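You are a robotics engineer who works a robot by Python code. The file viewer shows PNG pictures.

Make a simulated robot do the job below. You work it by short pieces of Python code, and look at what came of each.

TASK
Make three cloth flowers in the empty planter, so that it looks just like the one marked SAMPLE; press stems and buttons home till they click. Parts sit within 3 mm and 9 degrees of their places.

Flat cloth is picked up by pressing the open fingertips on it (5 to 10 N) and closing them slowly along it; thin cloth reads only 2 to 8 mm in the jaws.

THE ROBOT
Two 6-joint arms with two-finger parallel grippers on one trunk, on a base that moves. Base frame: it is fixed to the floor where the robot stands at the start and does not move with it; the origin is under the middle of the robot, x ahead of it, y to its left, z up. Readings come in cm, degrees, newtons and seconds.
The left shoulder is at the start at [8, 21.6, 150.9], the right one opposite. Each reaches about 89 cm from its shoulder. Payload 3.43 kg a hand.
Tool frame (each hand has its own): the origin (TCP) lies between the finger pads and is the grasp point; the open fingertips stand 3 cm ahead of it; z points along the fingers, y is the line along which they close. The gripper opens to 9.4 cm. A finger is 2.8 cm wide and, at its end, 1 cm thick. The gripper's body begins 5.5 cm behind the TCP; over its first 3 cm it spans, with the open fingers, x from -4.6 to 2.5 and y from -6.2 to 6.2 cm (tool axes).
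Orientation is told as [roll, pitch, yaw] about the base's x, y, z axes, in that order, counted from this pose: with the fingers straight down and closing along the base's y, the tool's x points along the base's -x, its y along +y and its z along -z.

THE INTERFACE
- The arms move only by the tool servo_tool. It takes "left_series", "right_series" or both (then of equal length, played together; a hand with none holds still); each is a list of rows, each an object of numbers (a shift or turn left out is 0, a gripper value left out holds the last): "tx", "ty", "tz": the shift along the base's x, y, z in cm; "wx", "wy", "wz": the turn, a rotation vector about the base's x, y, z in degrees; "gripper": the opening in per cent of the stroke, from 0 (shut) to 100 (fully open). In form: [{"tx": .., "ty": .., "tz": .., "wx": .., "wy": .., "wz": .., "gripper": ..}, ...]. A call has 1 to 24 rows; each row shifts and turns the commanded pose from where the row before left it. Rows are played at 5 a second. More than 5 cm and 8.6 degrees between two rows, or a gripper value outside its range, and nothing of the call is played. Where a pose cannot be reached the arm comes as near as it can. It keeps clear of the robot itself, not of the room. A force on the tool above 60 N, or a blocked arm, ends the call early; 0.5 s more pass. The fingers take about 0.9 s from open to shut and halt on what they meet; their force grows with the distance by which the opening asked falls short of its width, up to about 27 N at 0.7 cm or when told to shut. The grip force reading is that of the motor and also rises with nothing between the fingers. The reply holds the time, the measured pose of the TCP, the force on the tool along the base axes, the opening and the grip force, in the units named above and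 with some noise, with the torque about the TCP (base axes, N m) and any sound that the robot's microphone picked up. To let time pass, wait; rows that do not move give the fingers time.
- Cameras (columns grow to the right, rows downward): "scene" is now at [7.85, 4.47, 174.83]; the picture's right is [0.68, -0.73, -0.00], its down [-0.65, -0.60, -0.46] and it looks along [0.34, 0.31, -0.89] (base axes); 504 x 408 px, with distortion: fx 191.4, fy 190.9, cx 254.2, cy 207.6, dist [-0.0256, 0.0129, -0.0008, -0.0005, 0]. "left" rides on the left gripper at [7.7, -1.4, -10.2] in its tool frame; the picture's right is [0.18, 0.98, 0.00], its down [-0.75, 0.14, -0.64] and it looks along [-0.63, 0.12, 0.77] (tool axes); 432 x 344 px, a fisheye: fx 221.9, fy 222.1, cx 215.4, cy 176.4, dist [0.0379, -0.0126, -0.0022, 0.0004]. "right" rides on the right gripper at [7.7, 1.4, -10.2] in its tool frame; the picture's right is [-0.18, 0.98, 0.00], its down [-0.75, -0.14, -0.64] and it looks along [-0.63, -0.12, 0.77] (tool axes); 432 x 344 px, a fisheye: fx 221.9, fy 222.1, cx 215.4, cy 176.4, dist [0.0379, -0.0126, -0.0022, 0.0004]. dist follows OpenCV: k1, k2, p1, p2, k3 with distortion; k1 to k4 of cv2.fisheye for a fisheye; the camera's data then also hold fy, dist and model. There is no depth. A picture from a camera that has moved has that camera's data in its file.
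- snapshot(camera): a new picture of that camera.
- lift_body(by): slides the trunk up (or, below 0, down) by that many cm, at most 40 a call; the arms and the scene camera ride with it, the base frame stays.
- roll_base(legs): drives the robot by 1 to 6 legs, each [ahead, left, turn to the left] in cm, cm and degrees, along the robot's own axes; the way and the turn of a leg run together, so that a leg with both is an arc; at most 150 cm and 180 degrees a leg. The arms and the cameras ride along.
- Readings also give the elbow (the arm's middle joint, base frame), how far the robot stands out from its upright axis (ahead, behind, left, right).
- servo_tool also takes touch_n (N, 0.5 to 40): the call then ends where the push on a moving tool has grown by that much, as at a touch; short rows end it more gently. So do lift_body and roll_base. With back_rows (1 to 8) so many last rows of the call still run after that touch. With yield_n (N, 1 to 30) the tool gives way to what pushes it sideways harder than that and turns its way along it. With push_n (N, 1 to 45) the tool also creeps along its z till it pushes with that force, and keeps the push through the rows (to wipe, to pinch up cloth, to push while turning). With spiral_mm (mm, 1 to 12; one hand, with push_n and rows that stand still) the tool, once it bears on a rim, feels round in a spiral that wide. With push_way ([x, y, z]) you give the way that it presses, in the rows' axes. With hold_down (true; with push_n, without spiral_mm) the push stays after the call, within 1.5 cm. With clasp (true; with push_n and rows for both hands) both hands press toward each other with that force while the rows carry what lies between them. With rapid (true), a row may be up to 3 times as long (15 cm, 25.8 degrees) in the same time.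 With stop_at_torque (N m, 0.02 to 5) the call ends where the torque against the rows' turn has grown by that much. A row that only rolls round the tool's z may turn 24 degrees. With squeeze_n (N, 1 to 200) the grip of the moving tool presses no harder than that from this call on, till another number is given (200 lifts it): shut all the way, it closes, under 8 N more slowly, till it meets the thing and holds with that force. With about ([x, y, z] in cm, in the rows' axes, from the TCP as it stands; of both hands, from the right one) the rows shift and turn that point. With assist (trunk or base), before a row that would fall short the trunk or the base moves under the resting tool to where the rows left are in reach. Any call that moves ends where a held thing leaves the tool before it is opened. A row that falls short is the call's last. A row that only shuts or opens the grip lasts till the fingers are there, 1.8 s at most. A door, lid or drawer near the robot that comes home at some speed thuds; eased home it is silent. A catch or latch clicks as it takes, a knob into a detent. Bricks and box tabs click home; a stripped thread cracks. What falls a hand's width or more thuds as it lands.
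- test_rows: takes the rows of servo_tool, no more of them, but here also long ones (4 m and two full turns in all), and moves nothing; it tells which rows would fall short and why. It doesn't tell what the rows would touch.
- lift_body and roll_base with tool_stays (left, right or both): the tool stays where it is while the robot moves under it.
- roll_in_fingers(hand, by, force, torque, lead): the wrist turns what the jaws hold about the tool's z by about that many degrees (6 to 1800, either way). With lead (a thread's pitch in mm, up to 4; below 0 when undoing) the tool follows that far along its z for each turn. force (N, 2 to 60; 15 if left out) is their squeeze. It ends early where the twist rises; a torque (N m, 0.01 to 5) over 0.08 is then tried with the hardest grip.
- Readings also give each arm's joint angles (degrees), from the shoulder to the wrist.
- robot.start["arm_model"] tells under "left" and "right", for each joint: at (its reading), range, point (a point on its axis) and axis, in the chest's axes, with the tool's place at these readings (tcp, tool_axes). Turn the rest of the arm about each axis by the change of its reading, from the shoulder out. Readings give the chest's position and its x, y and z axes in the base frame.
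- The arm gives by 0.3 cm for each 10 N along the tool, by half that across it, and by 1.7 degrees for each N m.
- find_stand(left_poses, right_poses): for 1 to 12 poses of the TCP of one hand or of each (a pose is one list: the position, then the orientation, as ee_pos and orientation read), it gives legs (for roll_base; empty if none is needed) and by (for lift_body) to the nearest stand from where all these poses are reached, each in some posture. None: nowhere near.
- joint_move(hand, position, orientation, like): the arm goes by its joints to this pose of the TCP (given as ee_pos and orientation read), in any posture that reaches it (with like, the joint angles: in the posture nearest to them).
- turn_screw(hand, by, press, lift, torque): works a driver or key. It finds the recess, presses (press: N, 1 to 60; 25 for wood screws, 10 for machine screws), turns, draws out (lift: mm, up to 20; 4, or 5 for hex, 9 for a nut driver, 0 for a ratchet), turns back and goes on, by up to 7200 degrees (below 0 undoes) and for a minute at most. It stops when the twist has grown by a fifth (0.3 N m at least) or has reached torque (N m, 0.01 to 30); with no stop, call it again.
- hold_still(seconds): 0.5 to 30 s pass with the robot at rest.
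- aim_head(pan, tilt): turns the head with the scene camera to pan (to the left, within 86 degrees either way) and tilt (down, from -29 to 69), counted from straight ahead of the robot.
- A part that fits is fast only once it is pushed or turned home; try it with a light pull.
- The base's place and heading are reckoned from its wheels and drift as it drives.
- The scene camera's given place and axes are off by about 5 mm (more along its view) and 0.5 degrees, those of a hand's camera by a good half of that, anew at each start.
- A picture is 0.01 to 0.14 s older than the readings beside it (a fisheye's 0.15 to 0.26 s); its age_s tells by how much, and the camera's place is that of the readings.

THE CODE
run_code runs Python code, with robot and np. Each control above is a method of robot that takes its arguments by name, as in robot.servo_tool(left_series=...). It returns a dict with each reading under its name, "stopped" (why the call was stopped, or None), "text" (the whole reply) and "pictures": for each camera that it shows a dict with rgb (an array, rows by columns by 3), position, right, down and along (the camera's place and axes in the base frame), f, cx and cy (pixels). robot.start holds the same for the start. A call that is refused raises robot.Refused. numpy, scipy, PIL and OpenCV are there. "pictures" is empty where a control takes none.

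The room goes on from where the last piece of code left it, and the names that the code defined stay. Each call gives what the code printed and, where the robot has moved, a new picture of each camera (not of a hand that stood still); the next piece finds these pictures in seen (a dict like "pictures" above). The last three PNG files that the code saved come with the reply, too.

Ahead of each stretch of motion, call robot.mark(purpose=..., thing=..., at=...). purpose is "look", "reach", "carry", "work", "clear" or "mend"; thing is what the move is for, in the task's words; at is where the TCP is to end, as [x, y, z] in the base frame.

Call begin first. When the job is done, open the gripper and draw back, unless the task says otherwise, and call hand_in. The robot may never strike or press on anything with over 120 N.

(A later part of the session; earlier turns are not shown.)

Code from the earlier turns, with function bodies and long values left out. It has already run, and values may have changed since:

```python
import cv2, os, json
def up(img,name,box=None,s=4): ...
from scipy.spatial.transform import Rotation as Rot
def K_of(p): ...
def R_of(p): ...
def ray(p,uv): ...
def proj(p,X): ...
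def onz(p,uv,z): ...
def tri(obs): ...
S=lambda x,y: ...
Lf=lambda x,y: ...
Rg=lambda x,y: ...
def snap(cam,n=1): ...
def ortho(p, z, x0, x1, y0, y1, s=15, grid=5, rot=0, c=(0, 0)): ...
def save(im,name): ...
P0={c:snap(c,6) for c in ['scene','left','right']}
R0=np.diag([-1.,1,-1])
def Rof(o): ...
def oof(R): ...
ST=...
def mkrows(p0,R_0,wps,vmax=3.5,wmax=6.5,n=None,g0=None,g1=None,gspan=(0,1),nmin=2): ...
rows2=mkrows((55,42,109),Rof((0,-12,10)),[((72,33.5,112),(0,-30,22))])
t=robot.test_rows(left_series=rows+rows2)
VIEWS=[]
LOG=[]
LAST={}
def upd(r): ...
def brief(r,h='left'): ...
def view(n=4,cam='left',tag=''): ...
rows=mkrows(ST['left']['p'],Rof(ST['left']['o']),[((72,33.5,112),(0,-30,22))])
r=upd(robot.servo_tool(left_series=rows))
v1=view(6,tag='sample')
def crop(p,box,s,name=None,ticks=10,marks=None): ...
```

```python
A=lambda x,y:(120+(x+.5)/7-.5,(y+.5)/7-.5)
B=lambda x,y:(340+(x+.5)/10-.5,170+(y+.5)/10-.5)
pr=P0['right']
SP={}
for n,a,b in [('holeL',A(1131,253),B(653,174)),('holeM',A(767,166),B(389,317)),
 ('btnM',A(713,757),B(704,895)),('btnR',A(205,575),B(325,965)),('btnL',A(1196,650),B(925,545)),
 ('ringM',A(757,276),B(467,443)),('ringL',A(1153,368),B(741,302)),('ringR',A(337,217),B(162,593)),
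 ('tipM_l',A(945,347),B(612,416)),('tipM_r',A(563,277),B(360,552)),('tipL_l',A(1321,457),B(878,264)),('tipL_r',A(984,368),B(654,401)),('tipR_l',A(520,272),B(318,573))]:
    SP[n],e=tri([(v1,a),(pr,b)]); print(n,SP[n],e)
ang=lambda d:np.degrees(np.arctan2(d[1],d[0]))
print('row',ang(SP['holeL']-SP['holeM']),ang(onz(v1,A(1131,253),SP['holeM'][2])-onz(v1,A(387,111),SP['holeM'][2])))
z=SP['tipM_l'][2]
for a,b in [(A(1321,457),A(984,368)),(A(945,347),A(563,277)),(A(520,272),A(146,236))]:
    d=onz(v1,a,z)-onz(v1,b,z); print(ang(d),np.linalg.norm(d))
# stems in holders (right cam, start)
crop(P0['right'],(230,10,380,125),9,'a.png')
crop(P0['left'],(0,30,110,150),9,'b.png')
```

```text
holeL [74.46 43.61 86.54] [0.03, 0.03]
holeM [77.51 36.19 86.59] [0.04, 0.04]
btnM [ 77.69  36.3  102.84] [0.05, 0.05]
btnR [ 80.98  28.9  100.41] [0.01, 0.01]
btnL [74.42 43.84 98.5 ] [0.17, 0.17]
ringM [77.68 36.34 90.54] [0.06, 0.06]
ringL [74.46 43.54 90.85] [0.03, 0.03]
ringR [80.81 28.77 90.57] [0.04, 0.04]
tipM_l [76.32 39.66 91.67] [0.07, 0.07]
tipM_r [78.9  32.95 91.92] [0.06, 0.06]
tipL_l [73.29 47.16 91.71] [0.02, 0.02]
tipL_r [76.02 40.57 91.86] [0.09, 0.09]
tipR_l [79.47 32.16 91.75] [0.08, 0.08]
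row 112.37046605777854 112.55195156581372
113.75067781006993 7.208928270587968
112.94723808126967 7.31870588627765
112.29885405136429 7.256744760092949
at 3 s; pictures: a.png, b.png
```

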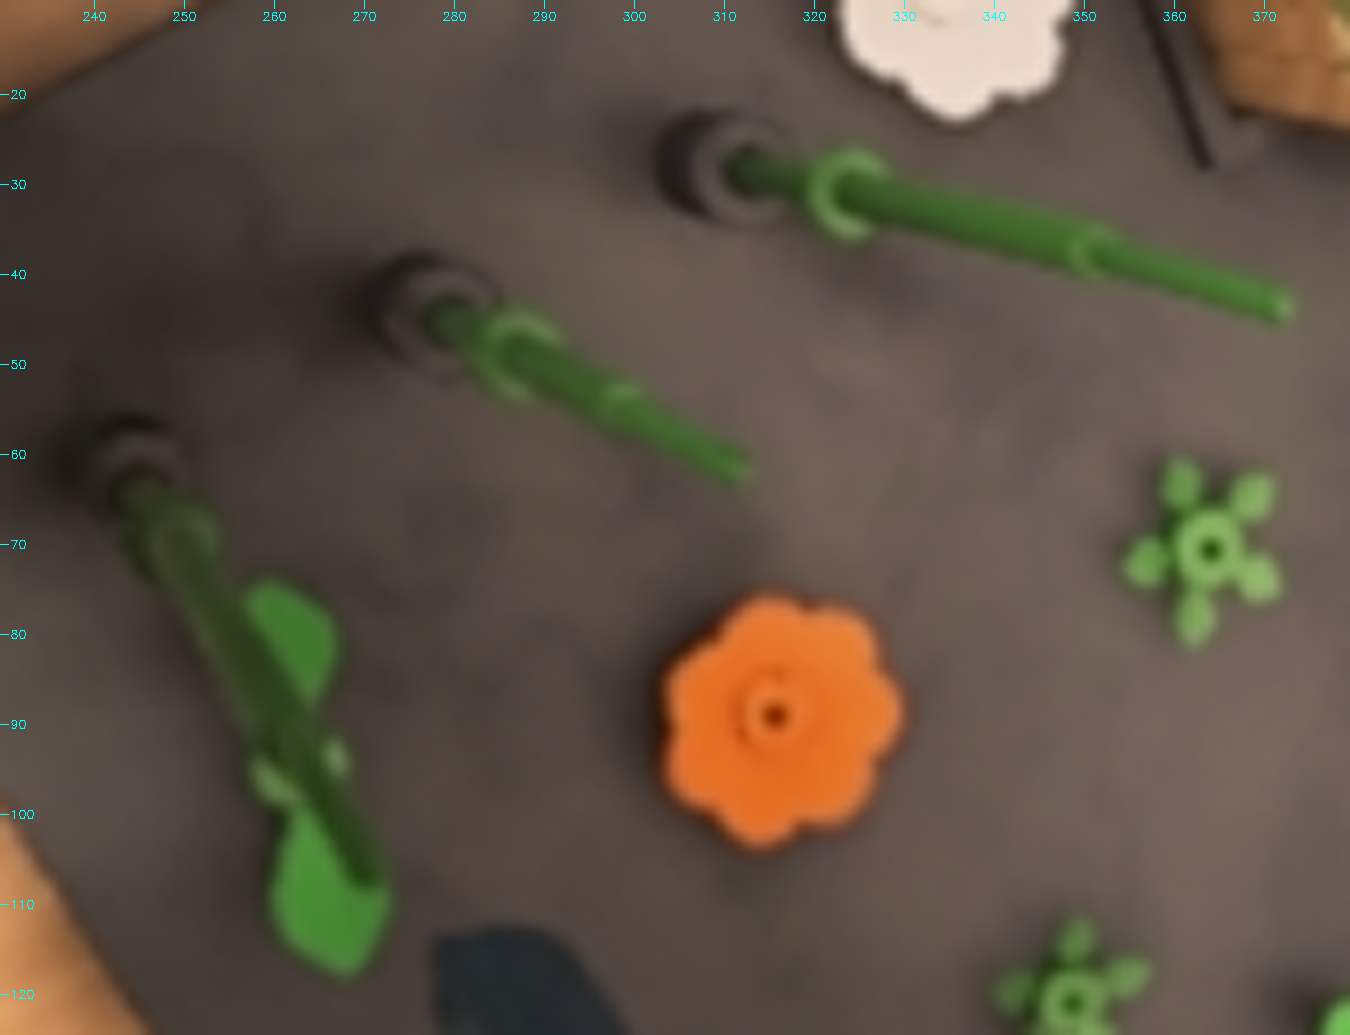

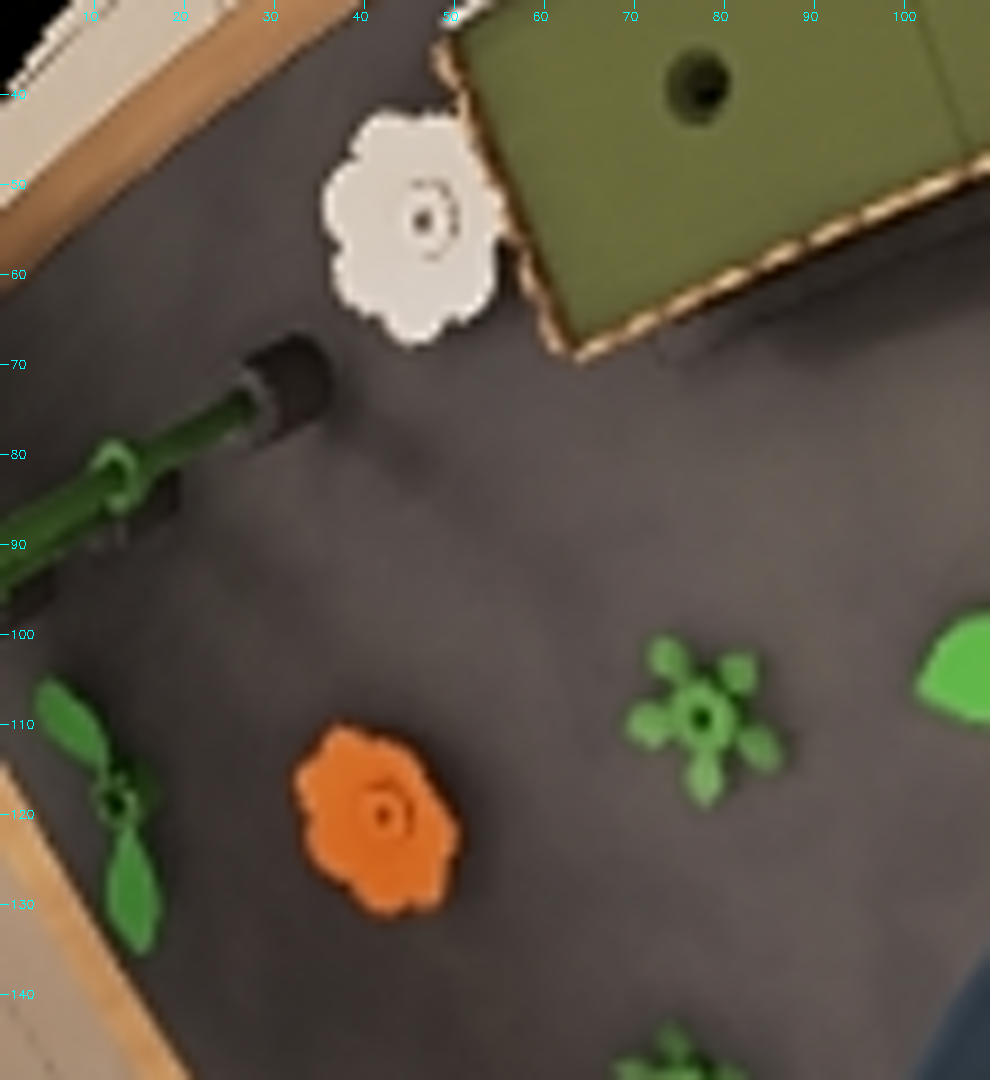

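```python
def toolcam(p):
    R=Rof(p['ori']); q=dict(p)
    q['position']=R.T@(p['position']-p['tcp'])
    for k in ['right','down','along']: q[k]=R.T@p[k]
    return q
q=toolcam(v1); print(q['position'],q['right'],q['down'],q['along'])
q0=toolcam(P0['left']); print(q0['position'],q0['right'],q0['down'],q0['along'])
def planeimg(q,y,s=60):
    xs=np.arange(-4,4,1/s); zs=np.arange(-6,5,1/s)
    Z,X=np.meshgrid(zs,xs,indexing='ij')
    uv=proj(q,np.stack([X.ravel(),np.full(X.size,y),Z.ravel()],1)).astype(np.float32)
    im=cv2.remap(q['rgb'],uv[:,0].reshape(X.shape),uv[:,1].reshape(X.shape),cv2.INTER_CUBIC)
    im=(255*(im/255.)**.6).astype(np.uint8)
    for x in range(-3,4):
        for z in range(-5,5):
            cv2.circle(im,(int((x+4)*s),int((z+6)*s)),2 if (x or z) else 4,(255,0,0),-1)
    return im
save(np.hstack([planeimg(q,-4.7),planeimg(q,4.7)]),'a.png')
g=dict(v1); g['rgb']=(255*(v1['rgb']/255.)**.6).astype(np.uint8)
save(np.hstack([crop(g,(80,100,170,215),7),crop(g,(260,120,350,235),7)]),'b.png')
```

```text
[  7.72  -1.57 -10.26] [0.19 0.98 0.  ] [-0.75  0.14 -0.64] [-0.63  0.12  0.77]
[  7.53  -1.45 -10.21] [ 0.18  0.98 -0.  ] [-0.75  0.14 -0.64] [-0.63  0.12  0.77]
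at 3 s; pictures: a.png, b.png
```

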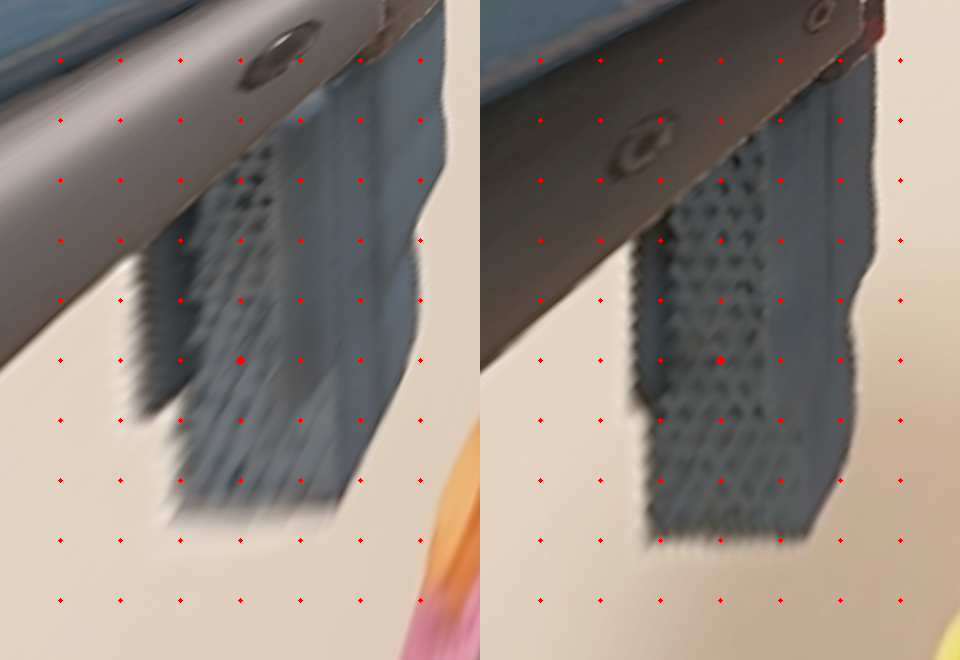

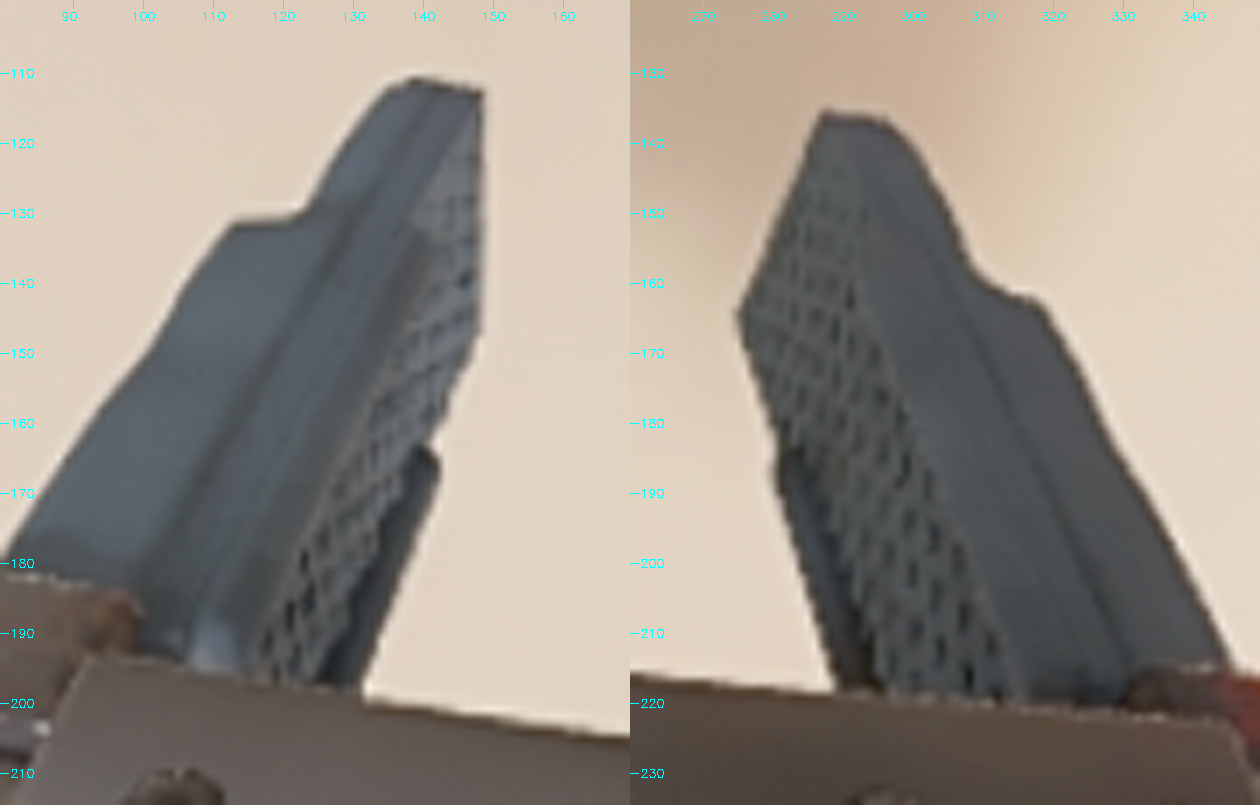

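```python
CMD={'left':dict(p=np.array([72,33.5,112.]),R=Rof((0,-30,22)))}
wl=[((54,25,107),(0,-8,22))]; wr=[((30,-14,106),(0,-20,60))]
rl=mkrows(ST['left']['p'],Rof(ST['left']['o']),wl,n=12)
rr=mkrows(ST['right']['p'],Rof(ST['right']['o']),wr,n=12)
print(max(np.linalg.norm([x['wx'],x['wy'],x['wz']]) for x in rr))
t=robot.test_rows(left_series=rl,right_series=rr); print(t['text'])
if t['text'].startswith('every row'):
    robot.mark(purpose='reach',thing='tall stem',at=[54,25,107])
    r=upd(robot.servo_tool(left_series=rl,right_series=rr)); print(r['text'])
    v2=view(6,tag='mid'); vr2=view(8,'right',tag='park')
    crop(v2,(0,0,432,230),3,'a.png',ticks=20); crop(vr2,(100,0,432,230),4,'b.png',ticks=20)
    print(toolcam(v2)['position'],toolcam(vr2)['position'])
```

```text
6.174388756469134
every row is in reach
time_s: 5.9
left_ee_pos: [53.93, 24.96, 107.01]
left_orientation: [-0.1, -8.4, 22.1]
left_force: [0.5, 0.3, 0.0]
left_moment: [0.03, -0.01, 0.0]
left_opening: 9.38
left_grasp_force: 0.0
left_joint angles: [3.1, 15.1, 0.0, 100.7, -2.7, -107.9, 17.9]
left_elbow: [20.77, 22.39, 116.41]
right_ee_pos: [29.92, -13.85, 106.01]
right_orientation: [-0.2, -20.4, 60.0]
right_force: [-0.1, 0.0, -1.1]
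right_moment: [-0.03, -0.04, -0.01]
right_opening: 9.42
right_grasp_force: 0.1
right_joint angles: [-4.8, -25.7, 0.0, 138.0, 16.7, -99.7, -50.4]
right_elbow: [-4.38, -22.65, 116.67]
left joints allow a turn about the tool's z of: [190.0, -150.0]
right joints allow a turn about the tool's z of: [220.0, -120.0]
trunk travel left (down, up): [-84.0, 0.0]
robot x, y, heading: [0.11, -0.17, -0.1]
stands out: [58.0, 33.2, 31.3, 30.4]
chest position: [0.05, 0.03, 150.87]
chest axes: [[1.0, 0.0, 0.0], [0.0, 1.0, -0.0001], [0.0, 0.0001, 1.0]]
head pan, tilt: [42.7, 62.4]
[  7.64  -1.62 -10.32] [  7.57   1.43 -10.11]
at 6 s; pictures: scene, right, left, a.png, b.png
```

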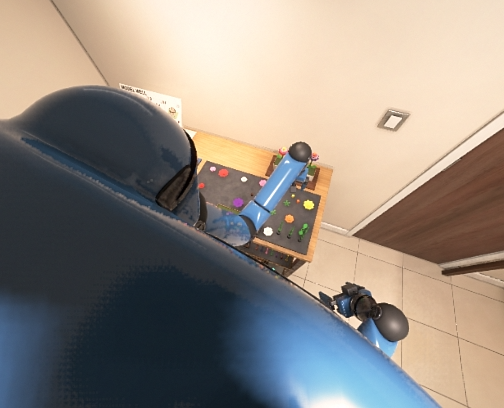

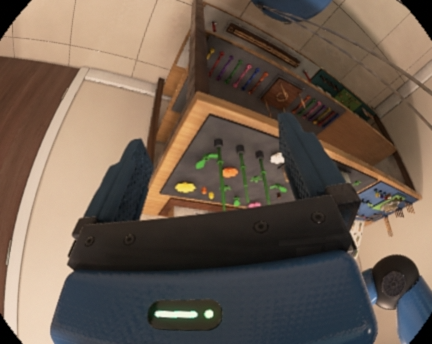

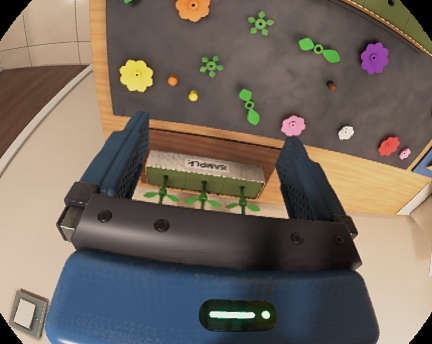

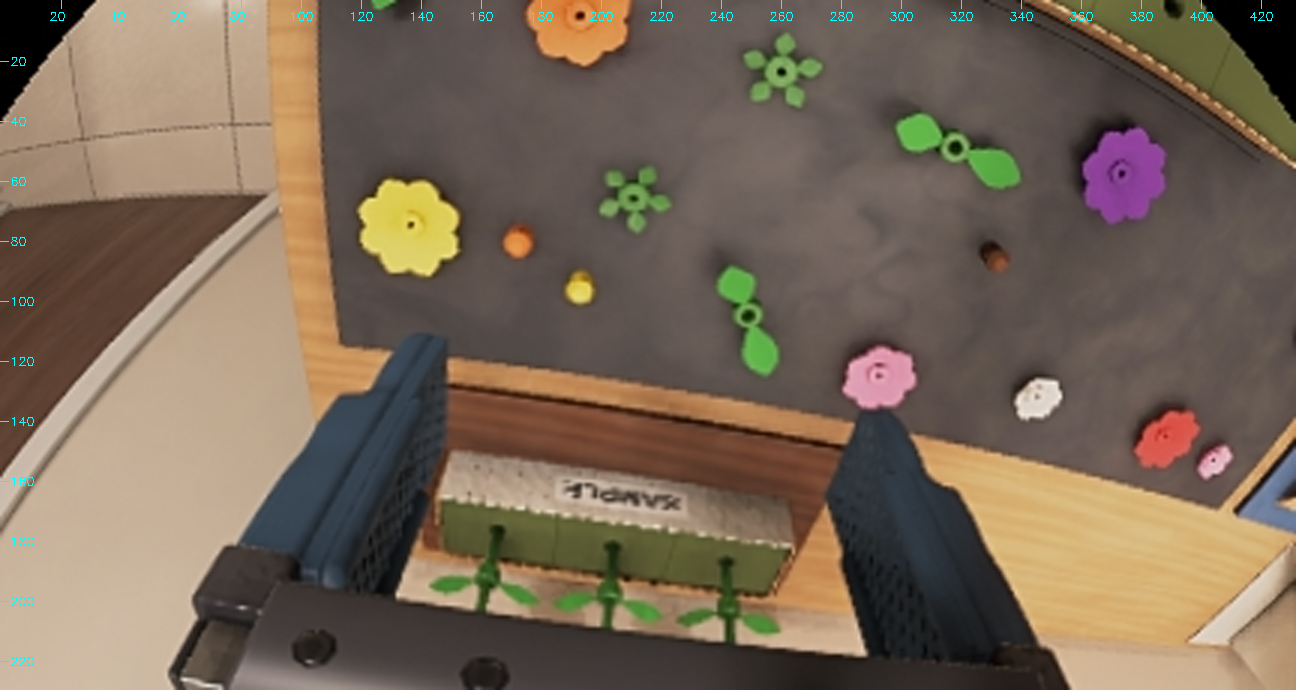

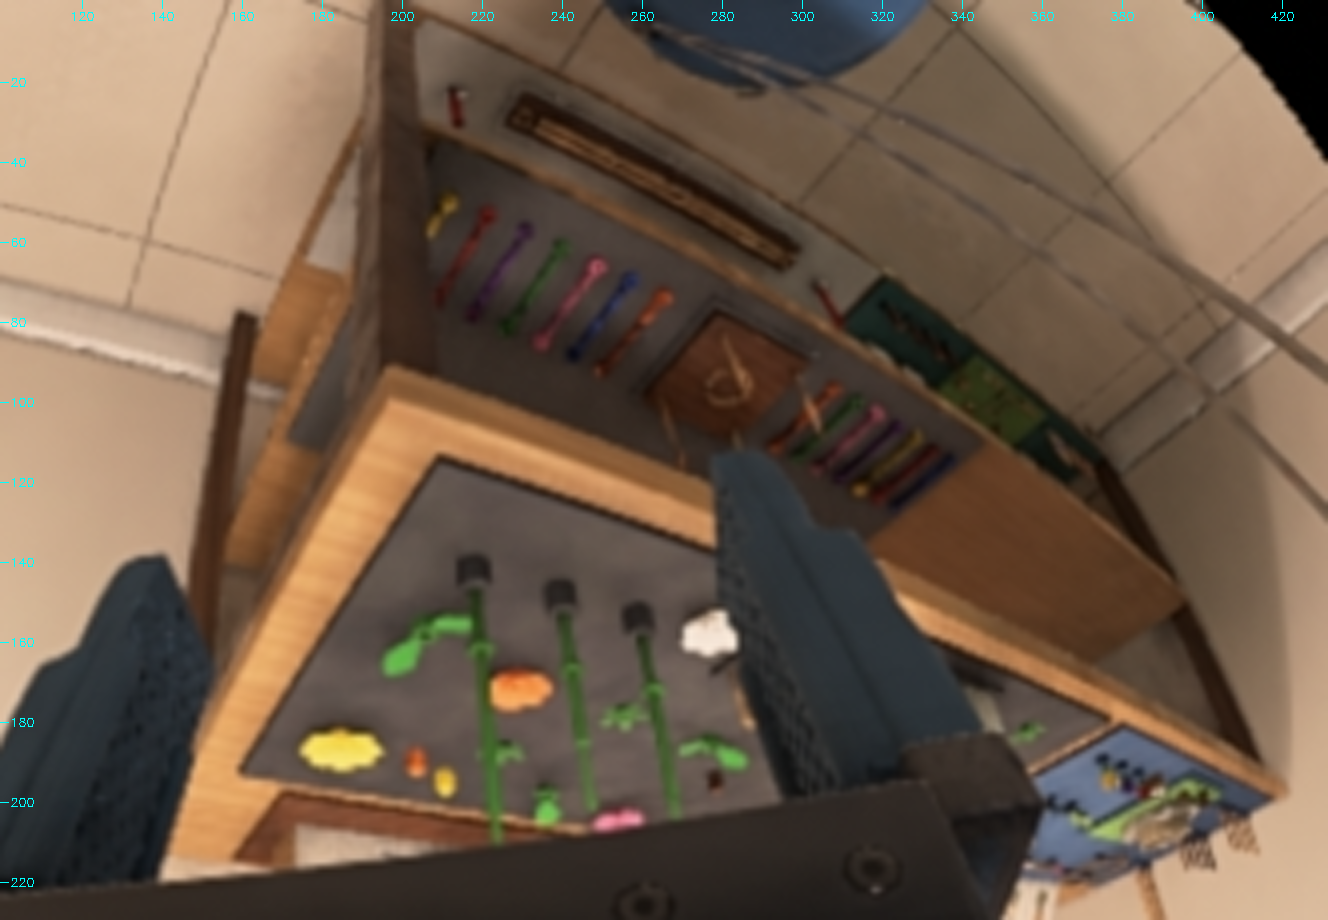

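```python
AM=robot.start['arm_model']['left']
def FK(qs,chest=(0,0,0),axes=np.eye(3)):
    T=np.eye(4)
    for i in range(7):
        a=np.array(AM['axis'][i],float)
        if np.linalg.norm(a)<.5: continue
        a/=np.linalg.norm(a); R=Rot.from_rotvec(a*(qs[i]-AM['at'][i]),degrees=True).as_matrix(); c=np.array(AM['point'][i])
        M=np.eye(4); M[:3,:3]=R; M[:3,3]=c-R@c; T=T@M
    p=T[:3,:3]@np.array(AM['tcp'])+T[:3,3]; R=T[:3,:3]@np.array(AM['tool_axes']).T
    Ax=np.array(axes).T
    return Ax@p+chest,Ax@R
for L,v in [(robot.start,P0['left']),(LOG[0],v1),(LOG[1],v2)]:
    p,R=FK(L['left_joint angles'],np.array(L['chest position']),L['chest axes'])
    print('FK',p,oof(R),'read',L['left_ee_pos'],L['left_orientation'],'cam in FK tool',R.T@(v['position']-p), Rot.from_matrix(R.T@R_of(v)).as_euler('xyz',degrees=True),Rot.from_matrix(Rof(L['left_orientation']).T@R_of(v)).as_euler('xyz',degrees=True))
for i in range(4):
    r=upd(robot.hold_still(seconds=.5)); p=snap('left')
    print(r['left_ee_pos'],r['left_orientation'],r['left_joint angles'],r['left_force'],p['position'],p['along'].round(4).tolist())
crop(vr2,(200,125,290,215),12,'a.png')
print('calyx3',onz(vr2,(356.3,182),82.8))
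```

```text
FK [ 38.97  50.42 106.04] [-0.   -0.    0.01] read [38.86, 50.37, 105.99] [0.0, 0.0, 0.0] cam in FK tool [  7.64  -1.5  -10.16] [-39.95   0.03  79.42] [-39.95   0.03  79.41]
FK [ 72.2   33.49 112.18] [  0.09 -30.08  21.85] read [72.17, 33.41, 112.04] [0.2, -30.0, 21.8] cam in FK tool [  7.83  -1.65 -10.18] [-39.85   0.07  79.35] [-39.91  -0.03  79.3 ]
FK [ 53.94  24.98 107.07] [-0.12 -8.3  22.03] read [53.93, 24.96, 107.01] [-0.1, -8.4, 22.1] cam in FK tool [  7.68  -1.66 -10.25] [-39.9   -0.    79.33] [-39.79  -0.02  79.4 ]
[53.97, 24.98, 107.01] [-0.1, -8.4, 22.1] [3.2, 15.2, 0.0, 100.6, -2.7, -107.9, 17.9] [0.3, -0.5, 0.3] [ 46.17  20.08 116.11] [0.6365, 0.3841, -0.6688]
[53.96, 25.1, 106.96] [-0.1, -8.4, 22.1] [3.2, 15.2, 0.0, 100.6, -2.7, -107.9, 17.9] [0.4, 0.1, 0.3] [ 46.15  20.06 115.88] [0.6366, 0.3863, -0.6675]
[53.95, 25.1, 106.96] [-0.1, -8.4, 22.1] [3.2, 15.2, 0.0, 100.6, -2.7, -107.9, 17.9] [-0.5, -0.3, -0.5] [ 46.15  20.06 115.88] [0.6366, 0.3864, -0.6675]
[53.95, 25.1, 106.96] [-0.1, -8.4, 22.1] [3.2, 15.2, 0.0, 100.6, -2.7, -107.9, 17.9] [-0.4, -1.1, 0.8] [ 46.14  20.07 115.88] [0.6366, 0.3863, -0.6675]
calyx3 [22.64 58.7  82.8 ]
at 8 s; pictures: scene, a.png
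```

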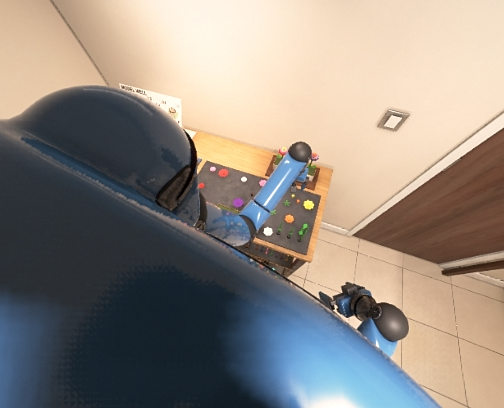

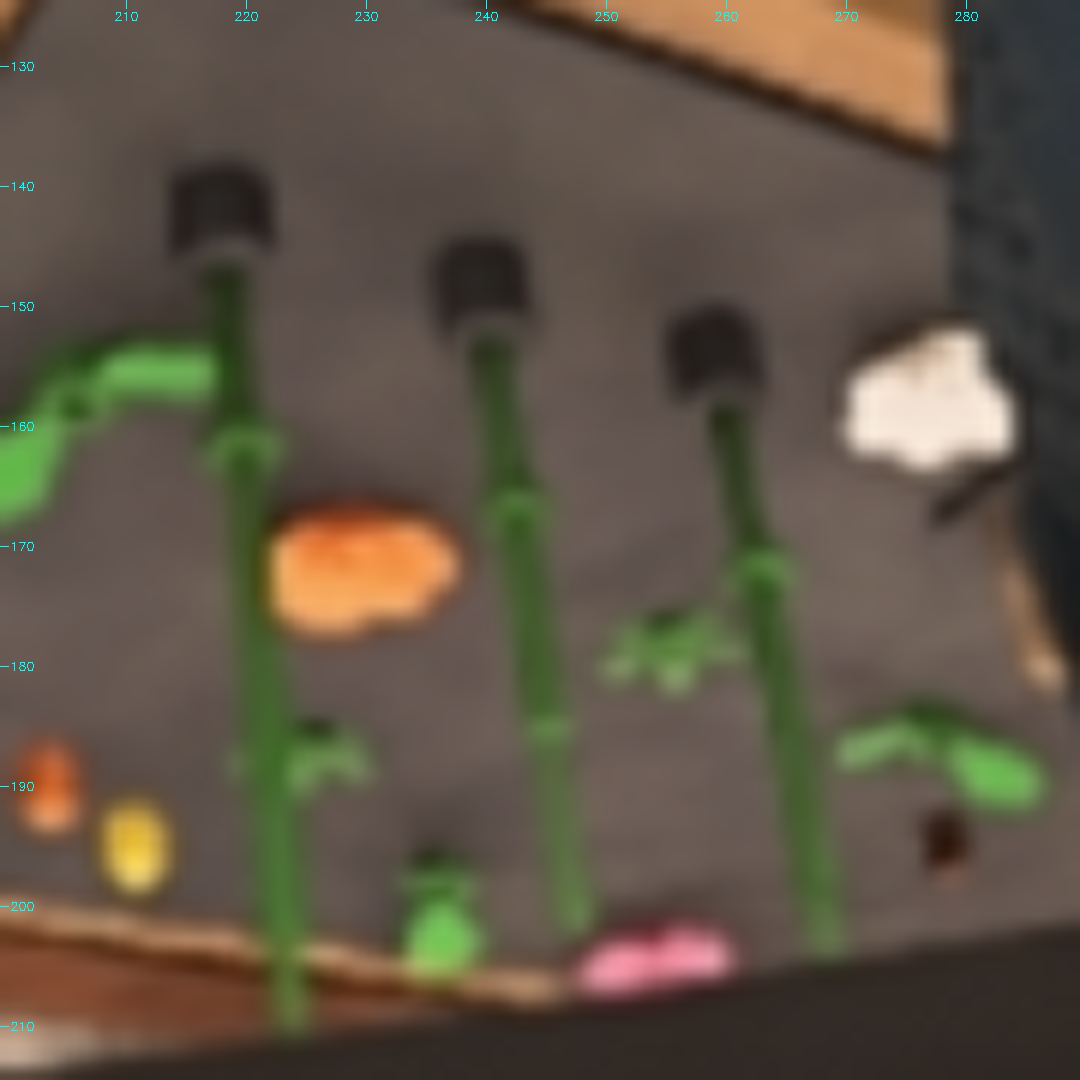

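```python
v2b=view(6,tag='mid2')
def gray(im): return cv2.cvtColor(im,cv2.COLOR_RGB2GRAY)
g0,g1=gray(v2['rgb']),gray(v2b['rgb'])
f0=cv2.goodFeaturesToTrack(g0[:150],60,.02,8)
f1,st,err=cv2.calcOpticalFlowPyrLK(g0,g1,f0,None,winSize=(15,15),maxLevel=1)
d=(f1-f0)[:,0]; print('flow',np.median(d,0),d.std(0))
print(v2['position'],v2b['position'])
C=lambda x,y:(200+(x+.5)/12-.5,125+(y+.5)/12-.5)
D=lambda x,y:(230+(x+.5)/9-.5,10+(y+.5)/9-.5)
E=lambda x,y:((x+.5)/9-.5,30+(y+.5)/9-.5)
for n,o in [('tall collar',[(vr2,C(761,573)),(pr,D(851,193)),(P0['left'],E(114,477))]),
 ('tall hold',[(vr2,C(724,402)),(pr,D(742,172)),(P0['left'],E(243,402))]),
 ('short collar',[(vr2,C(518,511)),(pr,D(519,354))]),('short hold',[(vr2,C(489,335)),(pr,D(443,320))]),
 ('short shoulder',[(vr2,C(549,729)),(pr,D(621,404))]),('short tip',[(vr2,C(576,922)),(pr,D(738,470))]),
 ('med collar',[(vr2,C(243,451)),(pr,D(181,546))]),('med hold',[(vr2,C(225,263)),(pr,D(143,490))]),
 ]:
    SP[n],e=tri(o); print(n,SP[n],e)
def onvert(p,uv,xy):
    d=ray(p,uv)[0]; o=p['position']; t=((np.array(xy[:2])-o[:2])@d[:2])/(d[:2]@d[:2]); return o+t*d
print('tall tip',onvert(pr,D(1282,305),SP['tall collar']),'shoulder',onvert(pr,D(1094,250),SP['tall collar']))
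print('med tip',onvert(pr,D(368,878),SP['med collar']))
```

```text
flow [-0.13  0.88] [0.75 0.49]
[ 46.13  20.06 116.11] [ 46.14  20.07 115.88]
tall collar [40.95 17.43 88.24] [0.14, 0.16, 0.11]
tall hold [40.93 17.39 84.35] [0.16, 0.17, 0.1]
short collar [42.91 12.12 88.52] [0.06, 0.06]
short hold [42.9  12.03 84.78] [0.05, 0.05]
short shoulder [42.88 12.08 92.83] [0.05, 0.05]
short tip [42.95 12.16 96.28] [0.07, 0.07]
med collar [45.07  7.14 88.61] [0.07, 0.07]
med hold [45.05  7.09 84.73] [0.06, 0.06]
tall tip [40.92 17.44 98.2 ] shoulder [40.92 17.44 94.49]
med tip [ 45.13   7.   100.85]
at 8 s; pictures: none, as the robot has not moved
```

```python
VIEWS[:]=[v for v in VIEWS if v is not v2]
G={'g':100.}
def go(wps,g=None,gspan=(0,1),vmax=3.5,wmax=6.5,n=None,still=2,nmin=2,test=True,frm=None,**kw):
    p0,o0=(ST['left']['p'],ST['left']['o']) if frm is None else frm
    rows=mkrows(p0,Rof(o0),wps,vmax=vmax,wmax=wmax,n=n,g0=G['g'],g1=g,gspan=gspan,nmin=nmin)
    rows+= [dict(tx=0.)]*still
    assert len(rows)<=24,len(rows)
    if test:
        t=robot.test_rows(left_series=rows)
        if not t['text'].startswith('every row'):
            print('NOT MOVED:',t['text']); raise RuntimeError('reach')
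    r=upd(robot.servo_tool(left_series=rows,**kw))
    if g is not None: G['g']=g
    brief(r); return r
robot.mark(purpose='reach',thing='tall stem',at=[45.07,7.1,96.8])
r=go([((50,9.5,105.5),(0,-2,22),4),((45.07,7.1,104),(0,0,22))],g=35,still=3)
v3=view(6,tag='over tall'); crop(v3,(100,0,432,230),4,'a.png',ticks=20)
```

```text
t 10.5 p [45.04, 7.24, 104.16] o [0.0, 0.3, 22.3] F [0.6, 0.0, 0.3] M [0.04, 0.01, -0.01] open 3.31 gf 0.1 chest z 150.87 stop None ["left joints allow a turn about the tool's z of: [210.0, -120.0]"]
at 11 s; pictures: scene, left, a.png
```

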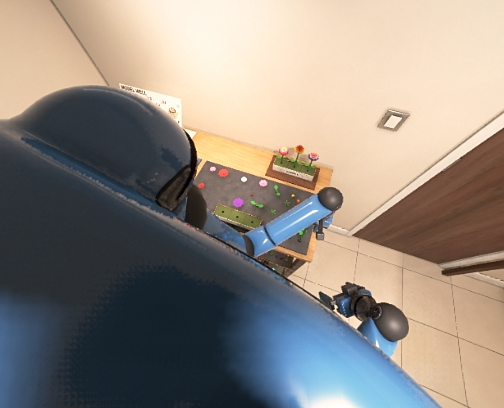

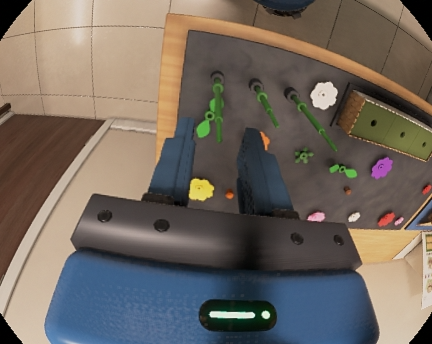

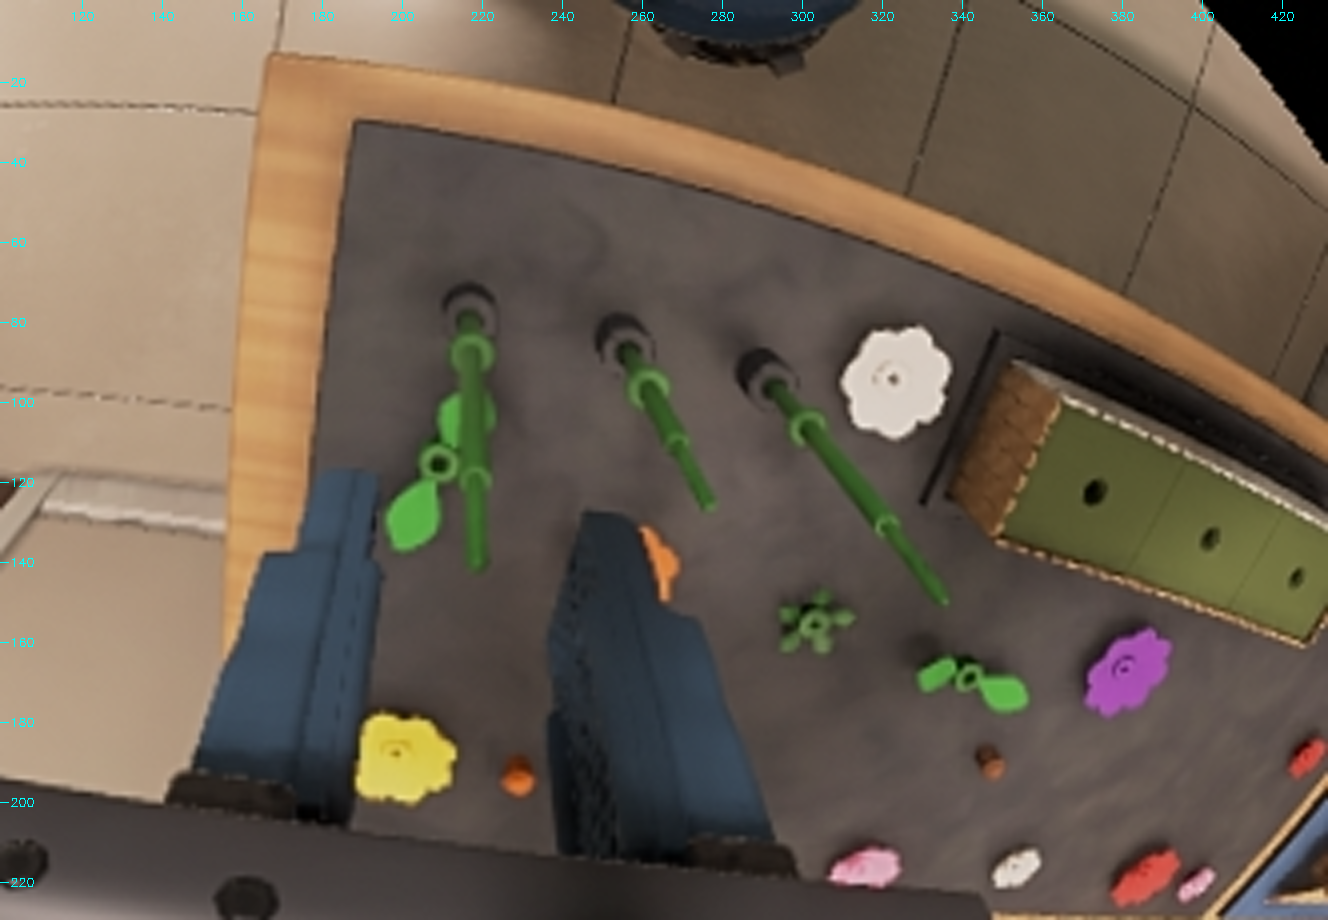

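```python
def darkc(p,uv,r=2.5,it=4):
    g=p['rgb'].astype(np.float32).max(2)
    u,v=uv
    for _ in range(it):
        s=6; xs=np.arange(-r,r+1e-6,1/s); X,Y=np.meshgrid(u+xs,v+xs)
        w=cv2.remap(g,X.astype(np.float32),Y.astype(np.float32),cv2.INTER_CUBIC)
        m=np.hypot(X-u,Y-v)<=r
        lo=w[m].min(); hi=np.percentile(w[m],70)
        ww=np.clip(lo+.65*(hi-lo)-w,0,None)*m
        u=(ww*X).sum()/ww.sum(); v=(ww*Y).sum()/ww.sum()
    return np.array([u,v])
F3=lambda x,y:(100+(x+.5)/4-.5,(y+.5)/4-.5)
v0=P0['left']
raw={
 'white_m':[(v0,Lf(141,162),2),(v3,F3(894,379),2)],
 'orange':[(v0,Lf(128,361),1.8),(v2b,Lf(580,17),2.5)],
 'calyx1':[(v0,Lf(234,329),2),(v2b,Lf(781,74),2.5),(v3,F3(815,624),1.7)],
 'calyx2':[(v0,Lf(228,453),1.7),(v2b,Lf(633,200),2.2)],
 'leaf1':[(v0,Lf(369,299),3),(v2b,Lf(955,149),3),(v3,F3(969,678),2.2)],
 'leaf3':[(v0,E(115,803),2),(v3,F3(438,464),3)],
 'purple':[(v0,Lf(535,204),2.5),(v2b,Lf(1121,175),2),(v3,F3(1124,668),1.5)],
 'pink_m':[(v0,Lf(483,501),2),(v2b,Lf(879,376),2)],
 'yellow':[(v2b,Lf(411,226),2.2),(v3,F3(396,752),1.6)],
 'hR':[(v0,Lf(232,118),5),(v3,F3(1094,492),5),(v2b,Lf(1175,7),4)],
 'hM':[(v0,Lf(382,49),6),(v3,F3(1210,539),4)],
}
OBS=[]; tiles=[]
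for n,l in raw.items():
    for p,uv,r_ in l:
        c=darkc(p,uv,r_) if n[0]!='h' else np.array(uv)
        OBS.append([p,n,c]); t=crop(p,(c[0]-8,c[1]-8,int(c[0]-8)+17,int(c[1]-8)+17),10,ticks=0,marks=[c]); cv2.putText(t,n,(2,12),0,.45,(0,255,255),1); tiles.append(t[:170,:170])
def mosaic(tiles,w=7):
    h0=max(t.shape[0] for t in tiles); w0=max(t.shape[1] for t in tiles)
    tiles=[cv2.copyMakeBorder(t,0,h0-t.shape[0],0,w0-t.shape[1],cv2.BORDER_CONSTANT) for t in tiles]
    while len(tiles)%w: tiles.append(np.zeros_like(tiles[0]))
    return np.vstack([np.hstack(tiles[i:i+w]) for i in range(0,len(tiles),w)])
save(mosaic(tiles),'a.png')
crop(v3,(170,65,280,175),10,'b.png')
save(np.hstack([crop(v1,(130,104,160,174),14),crop(v1,(268,128,308,198),14)]),'c.png')
```

```text
at 11 s; pictures: a.png, b.png, c.png
```

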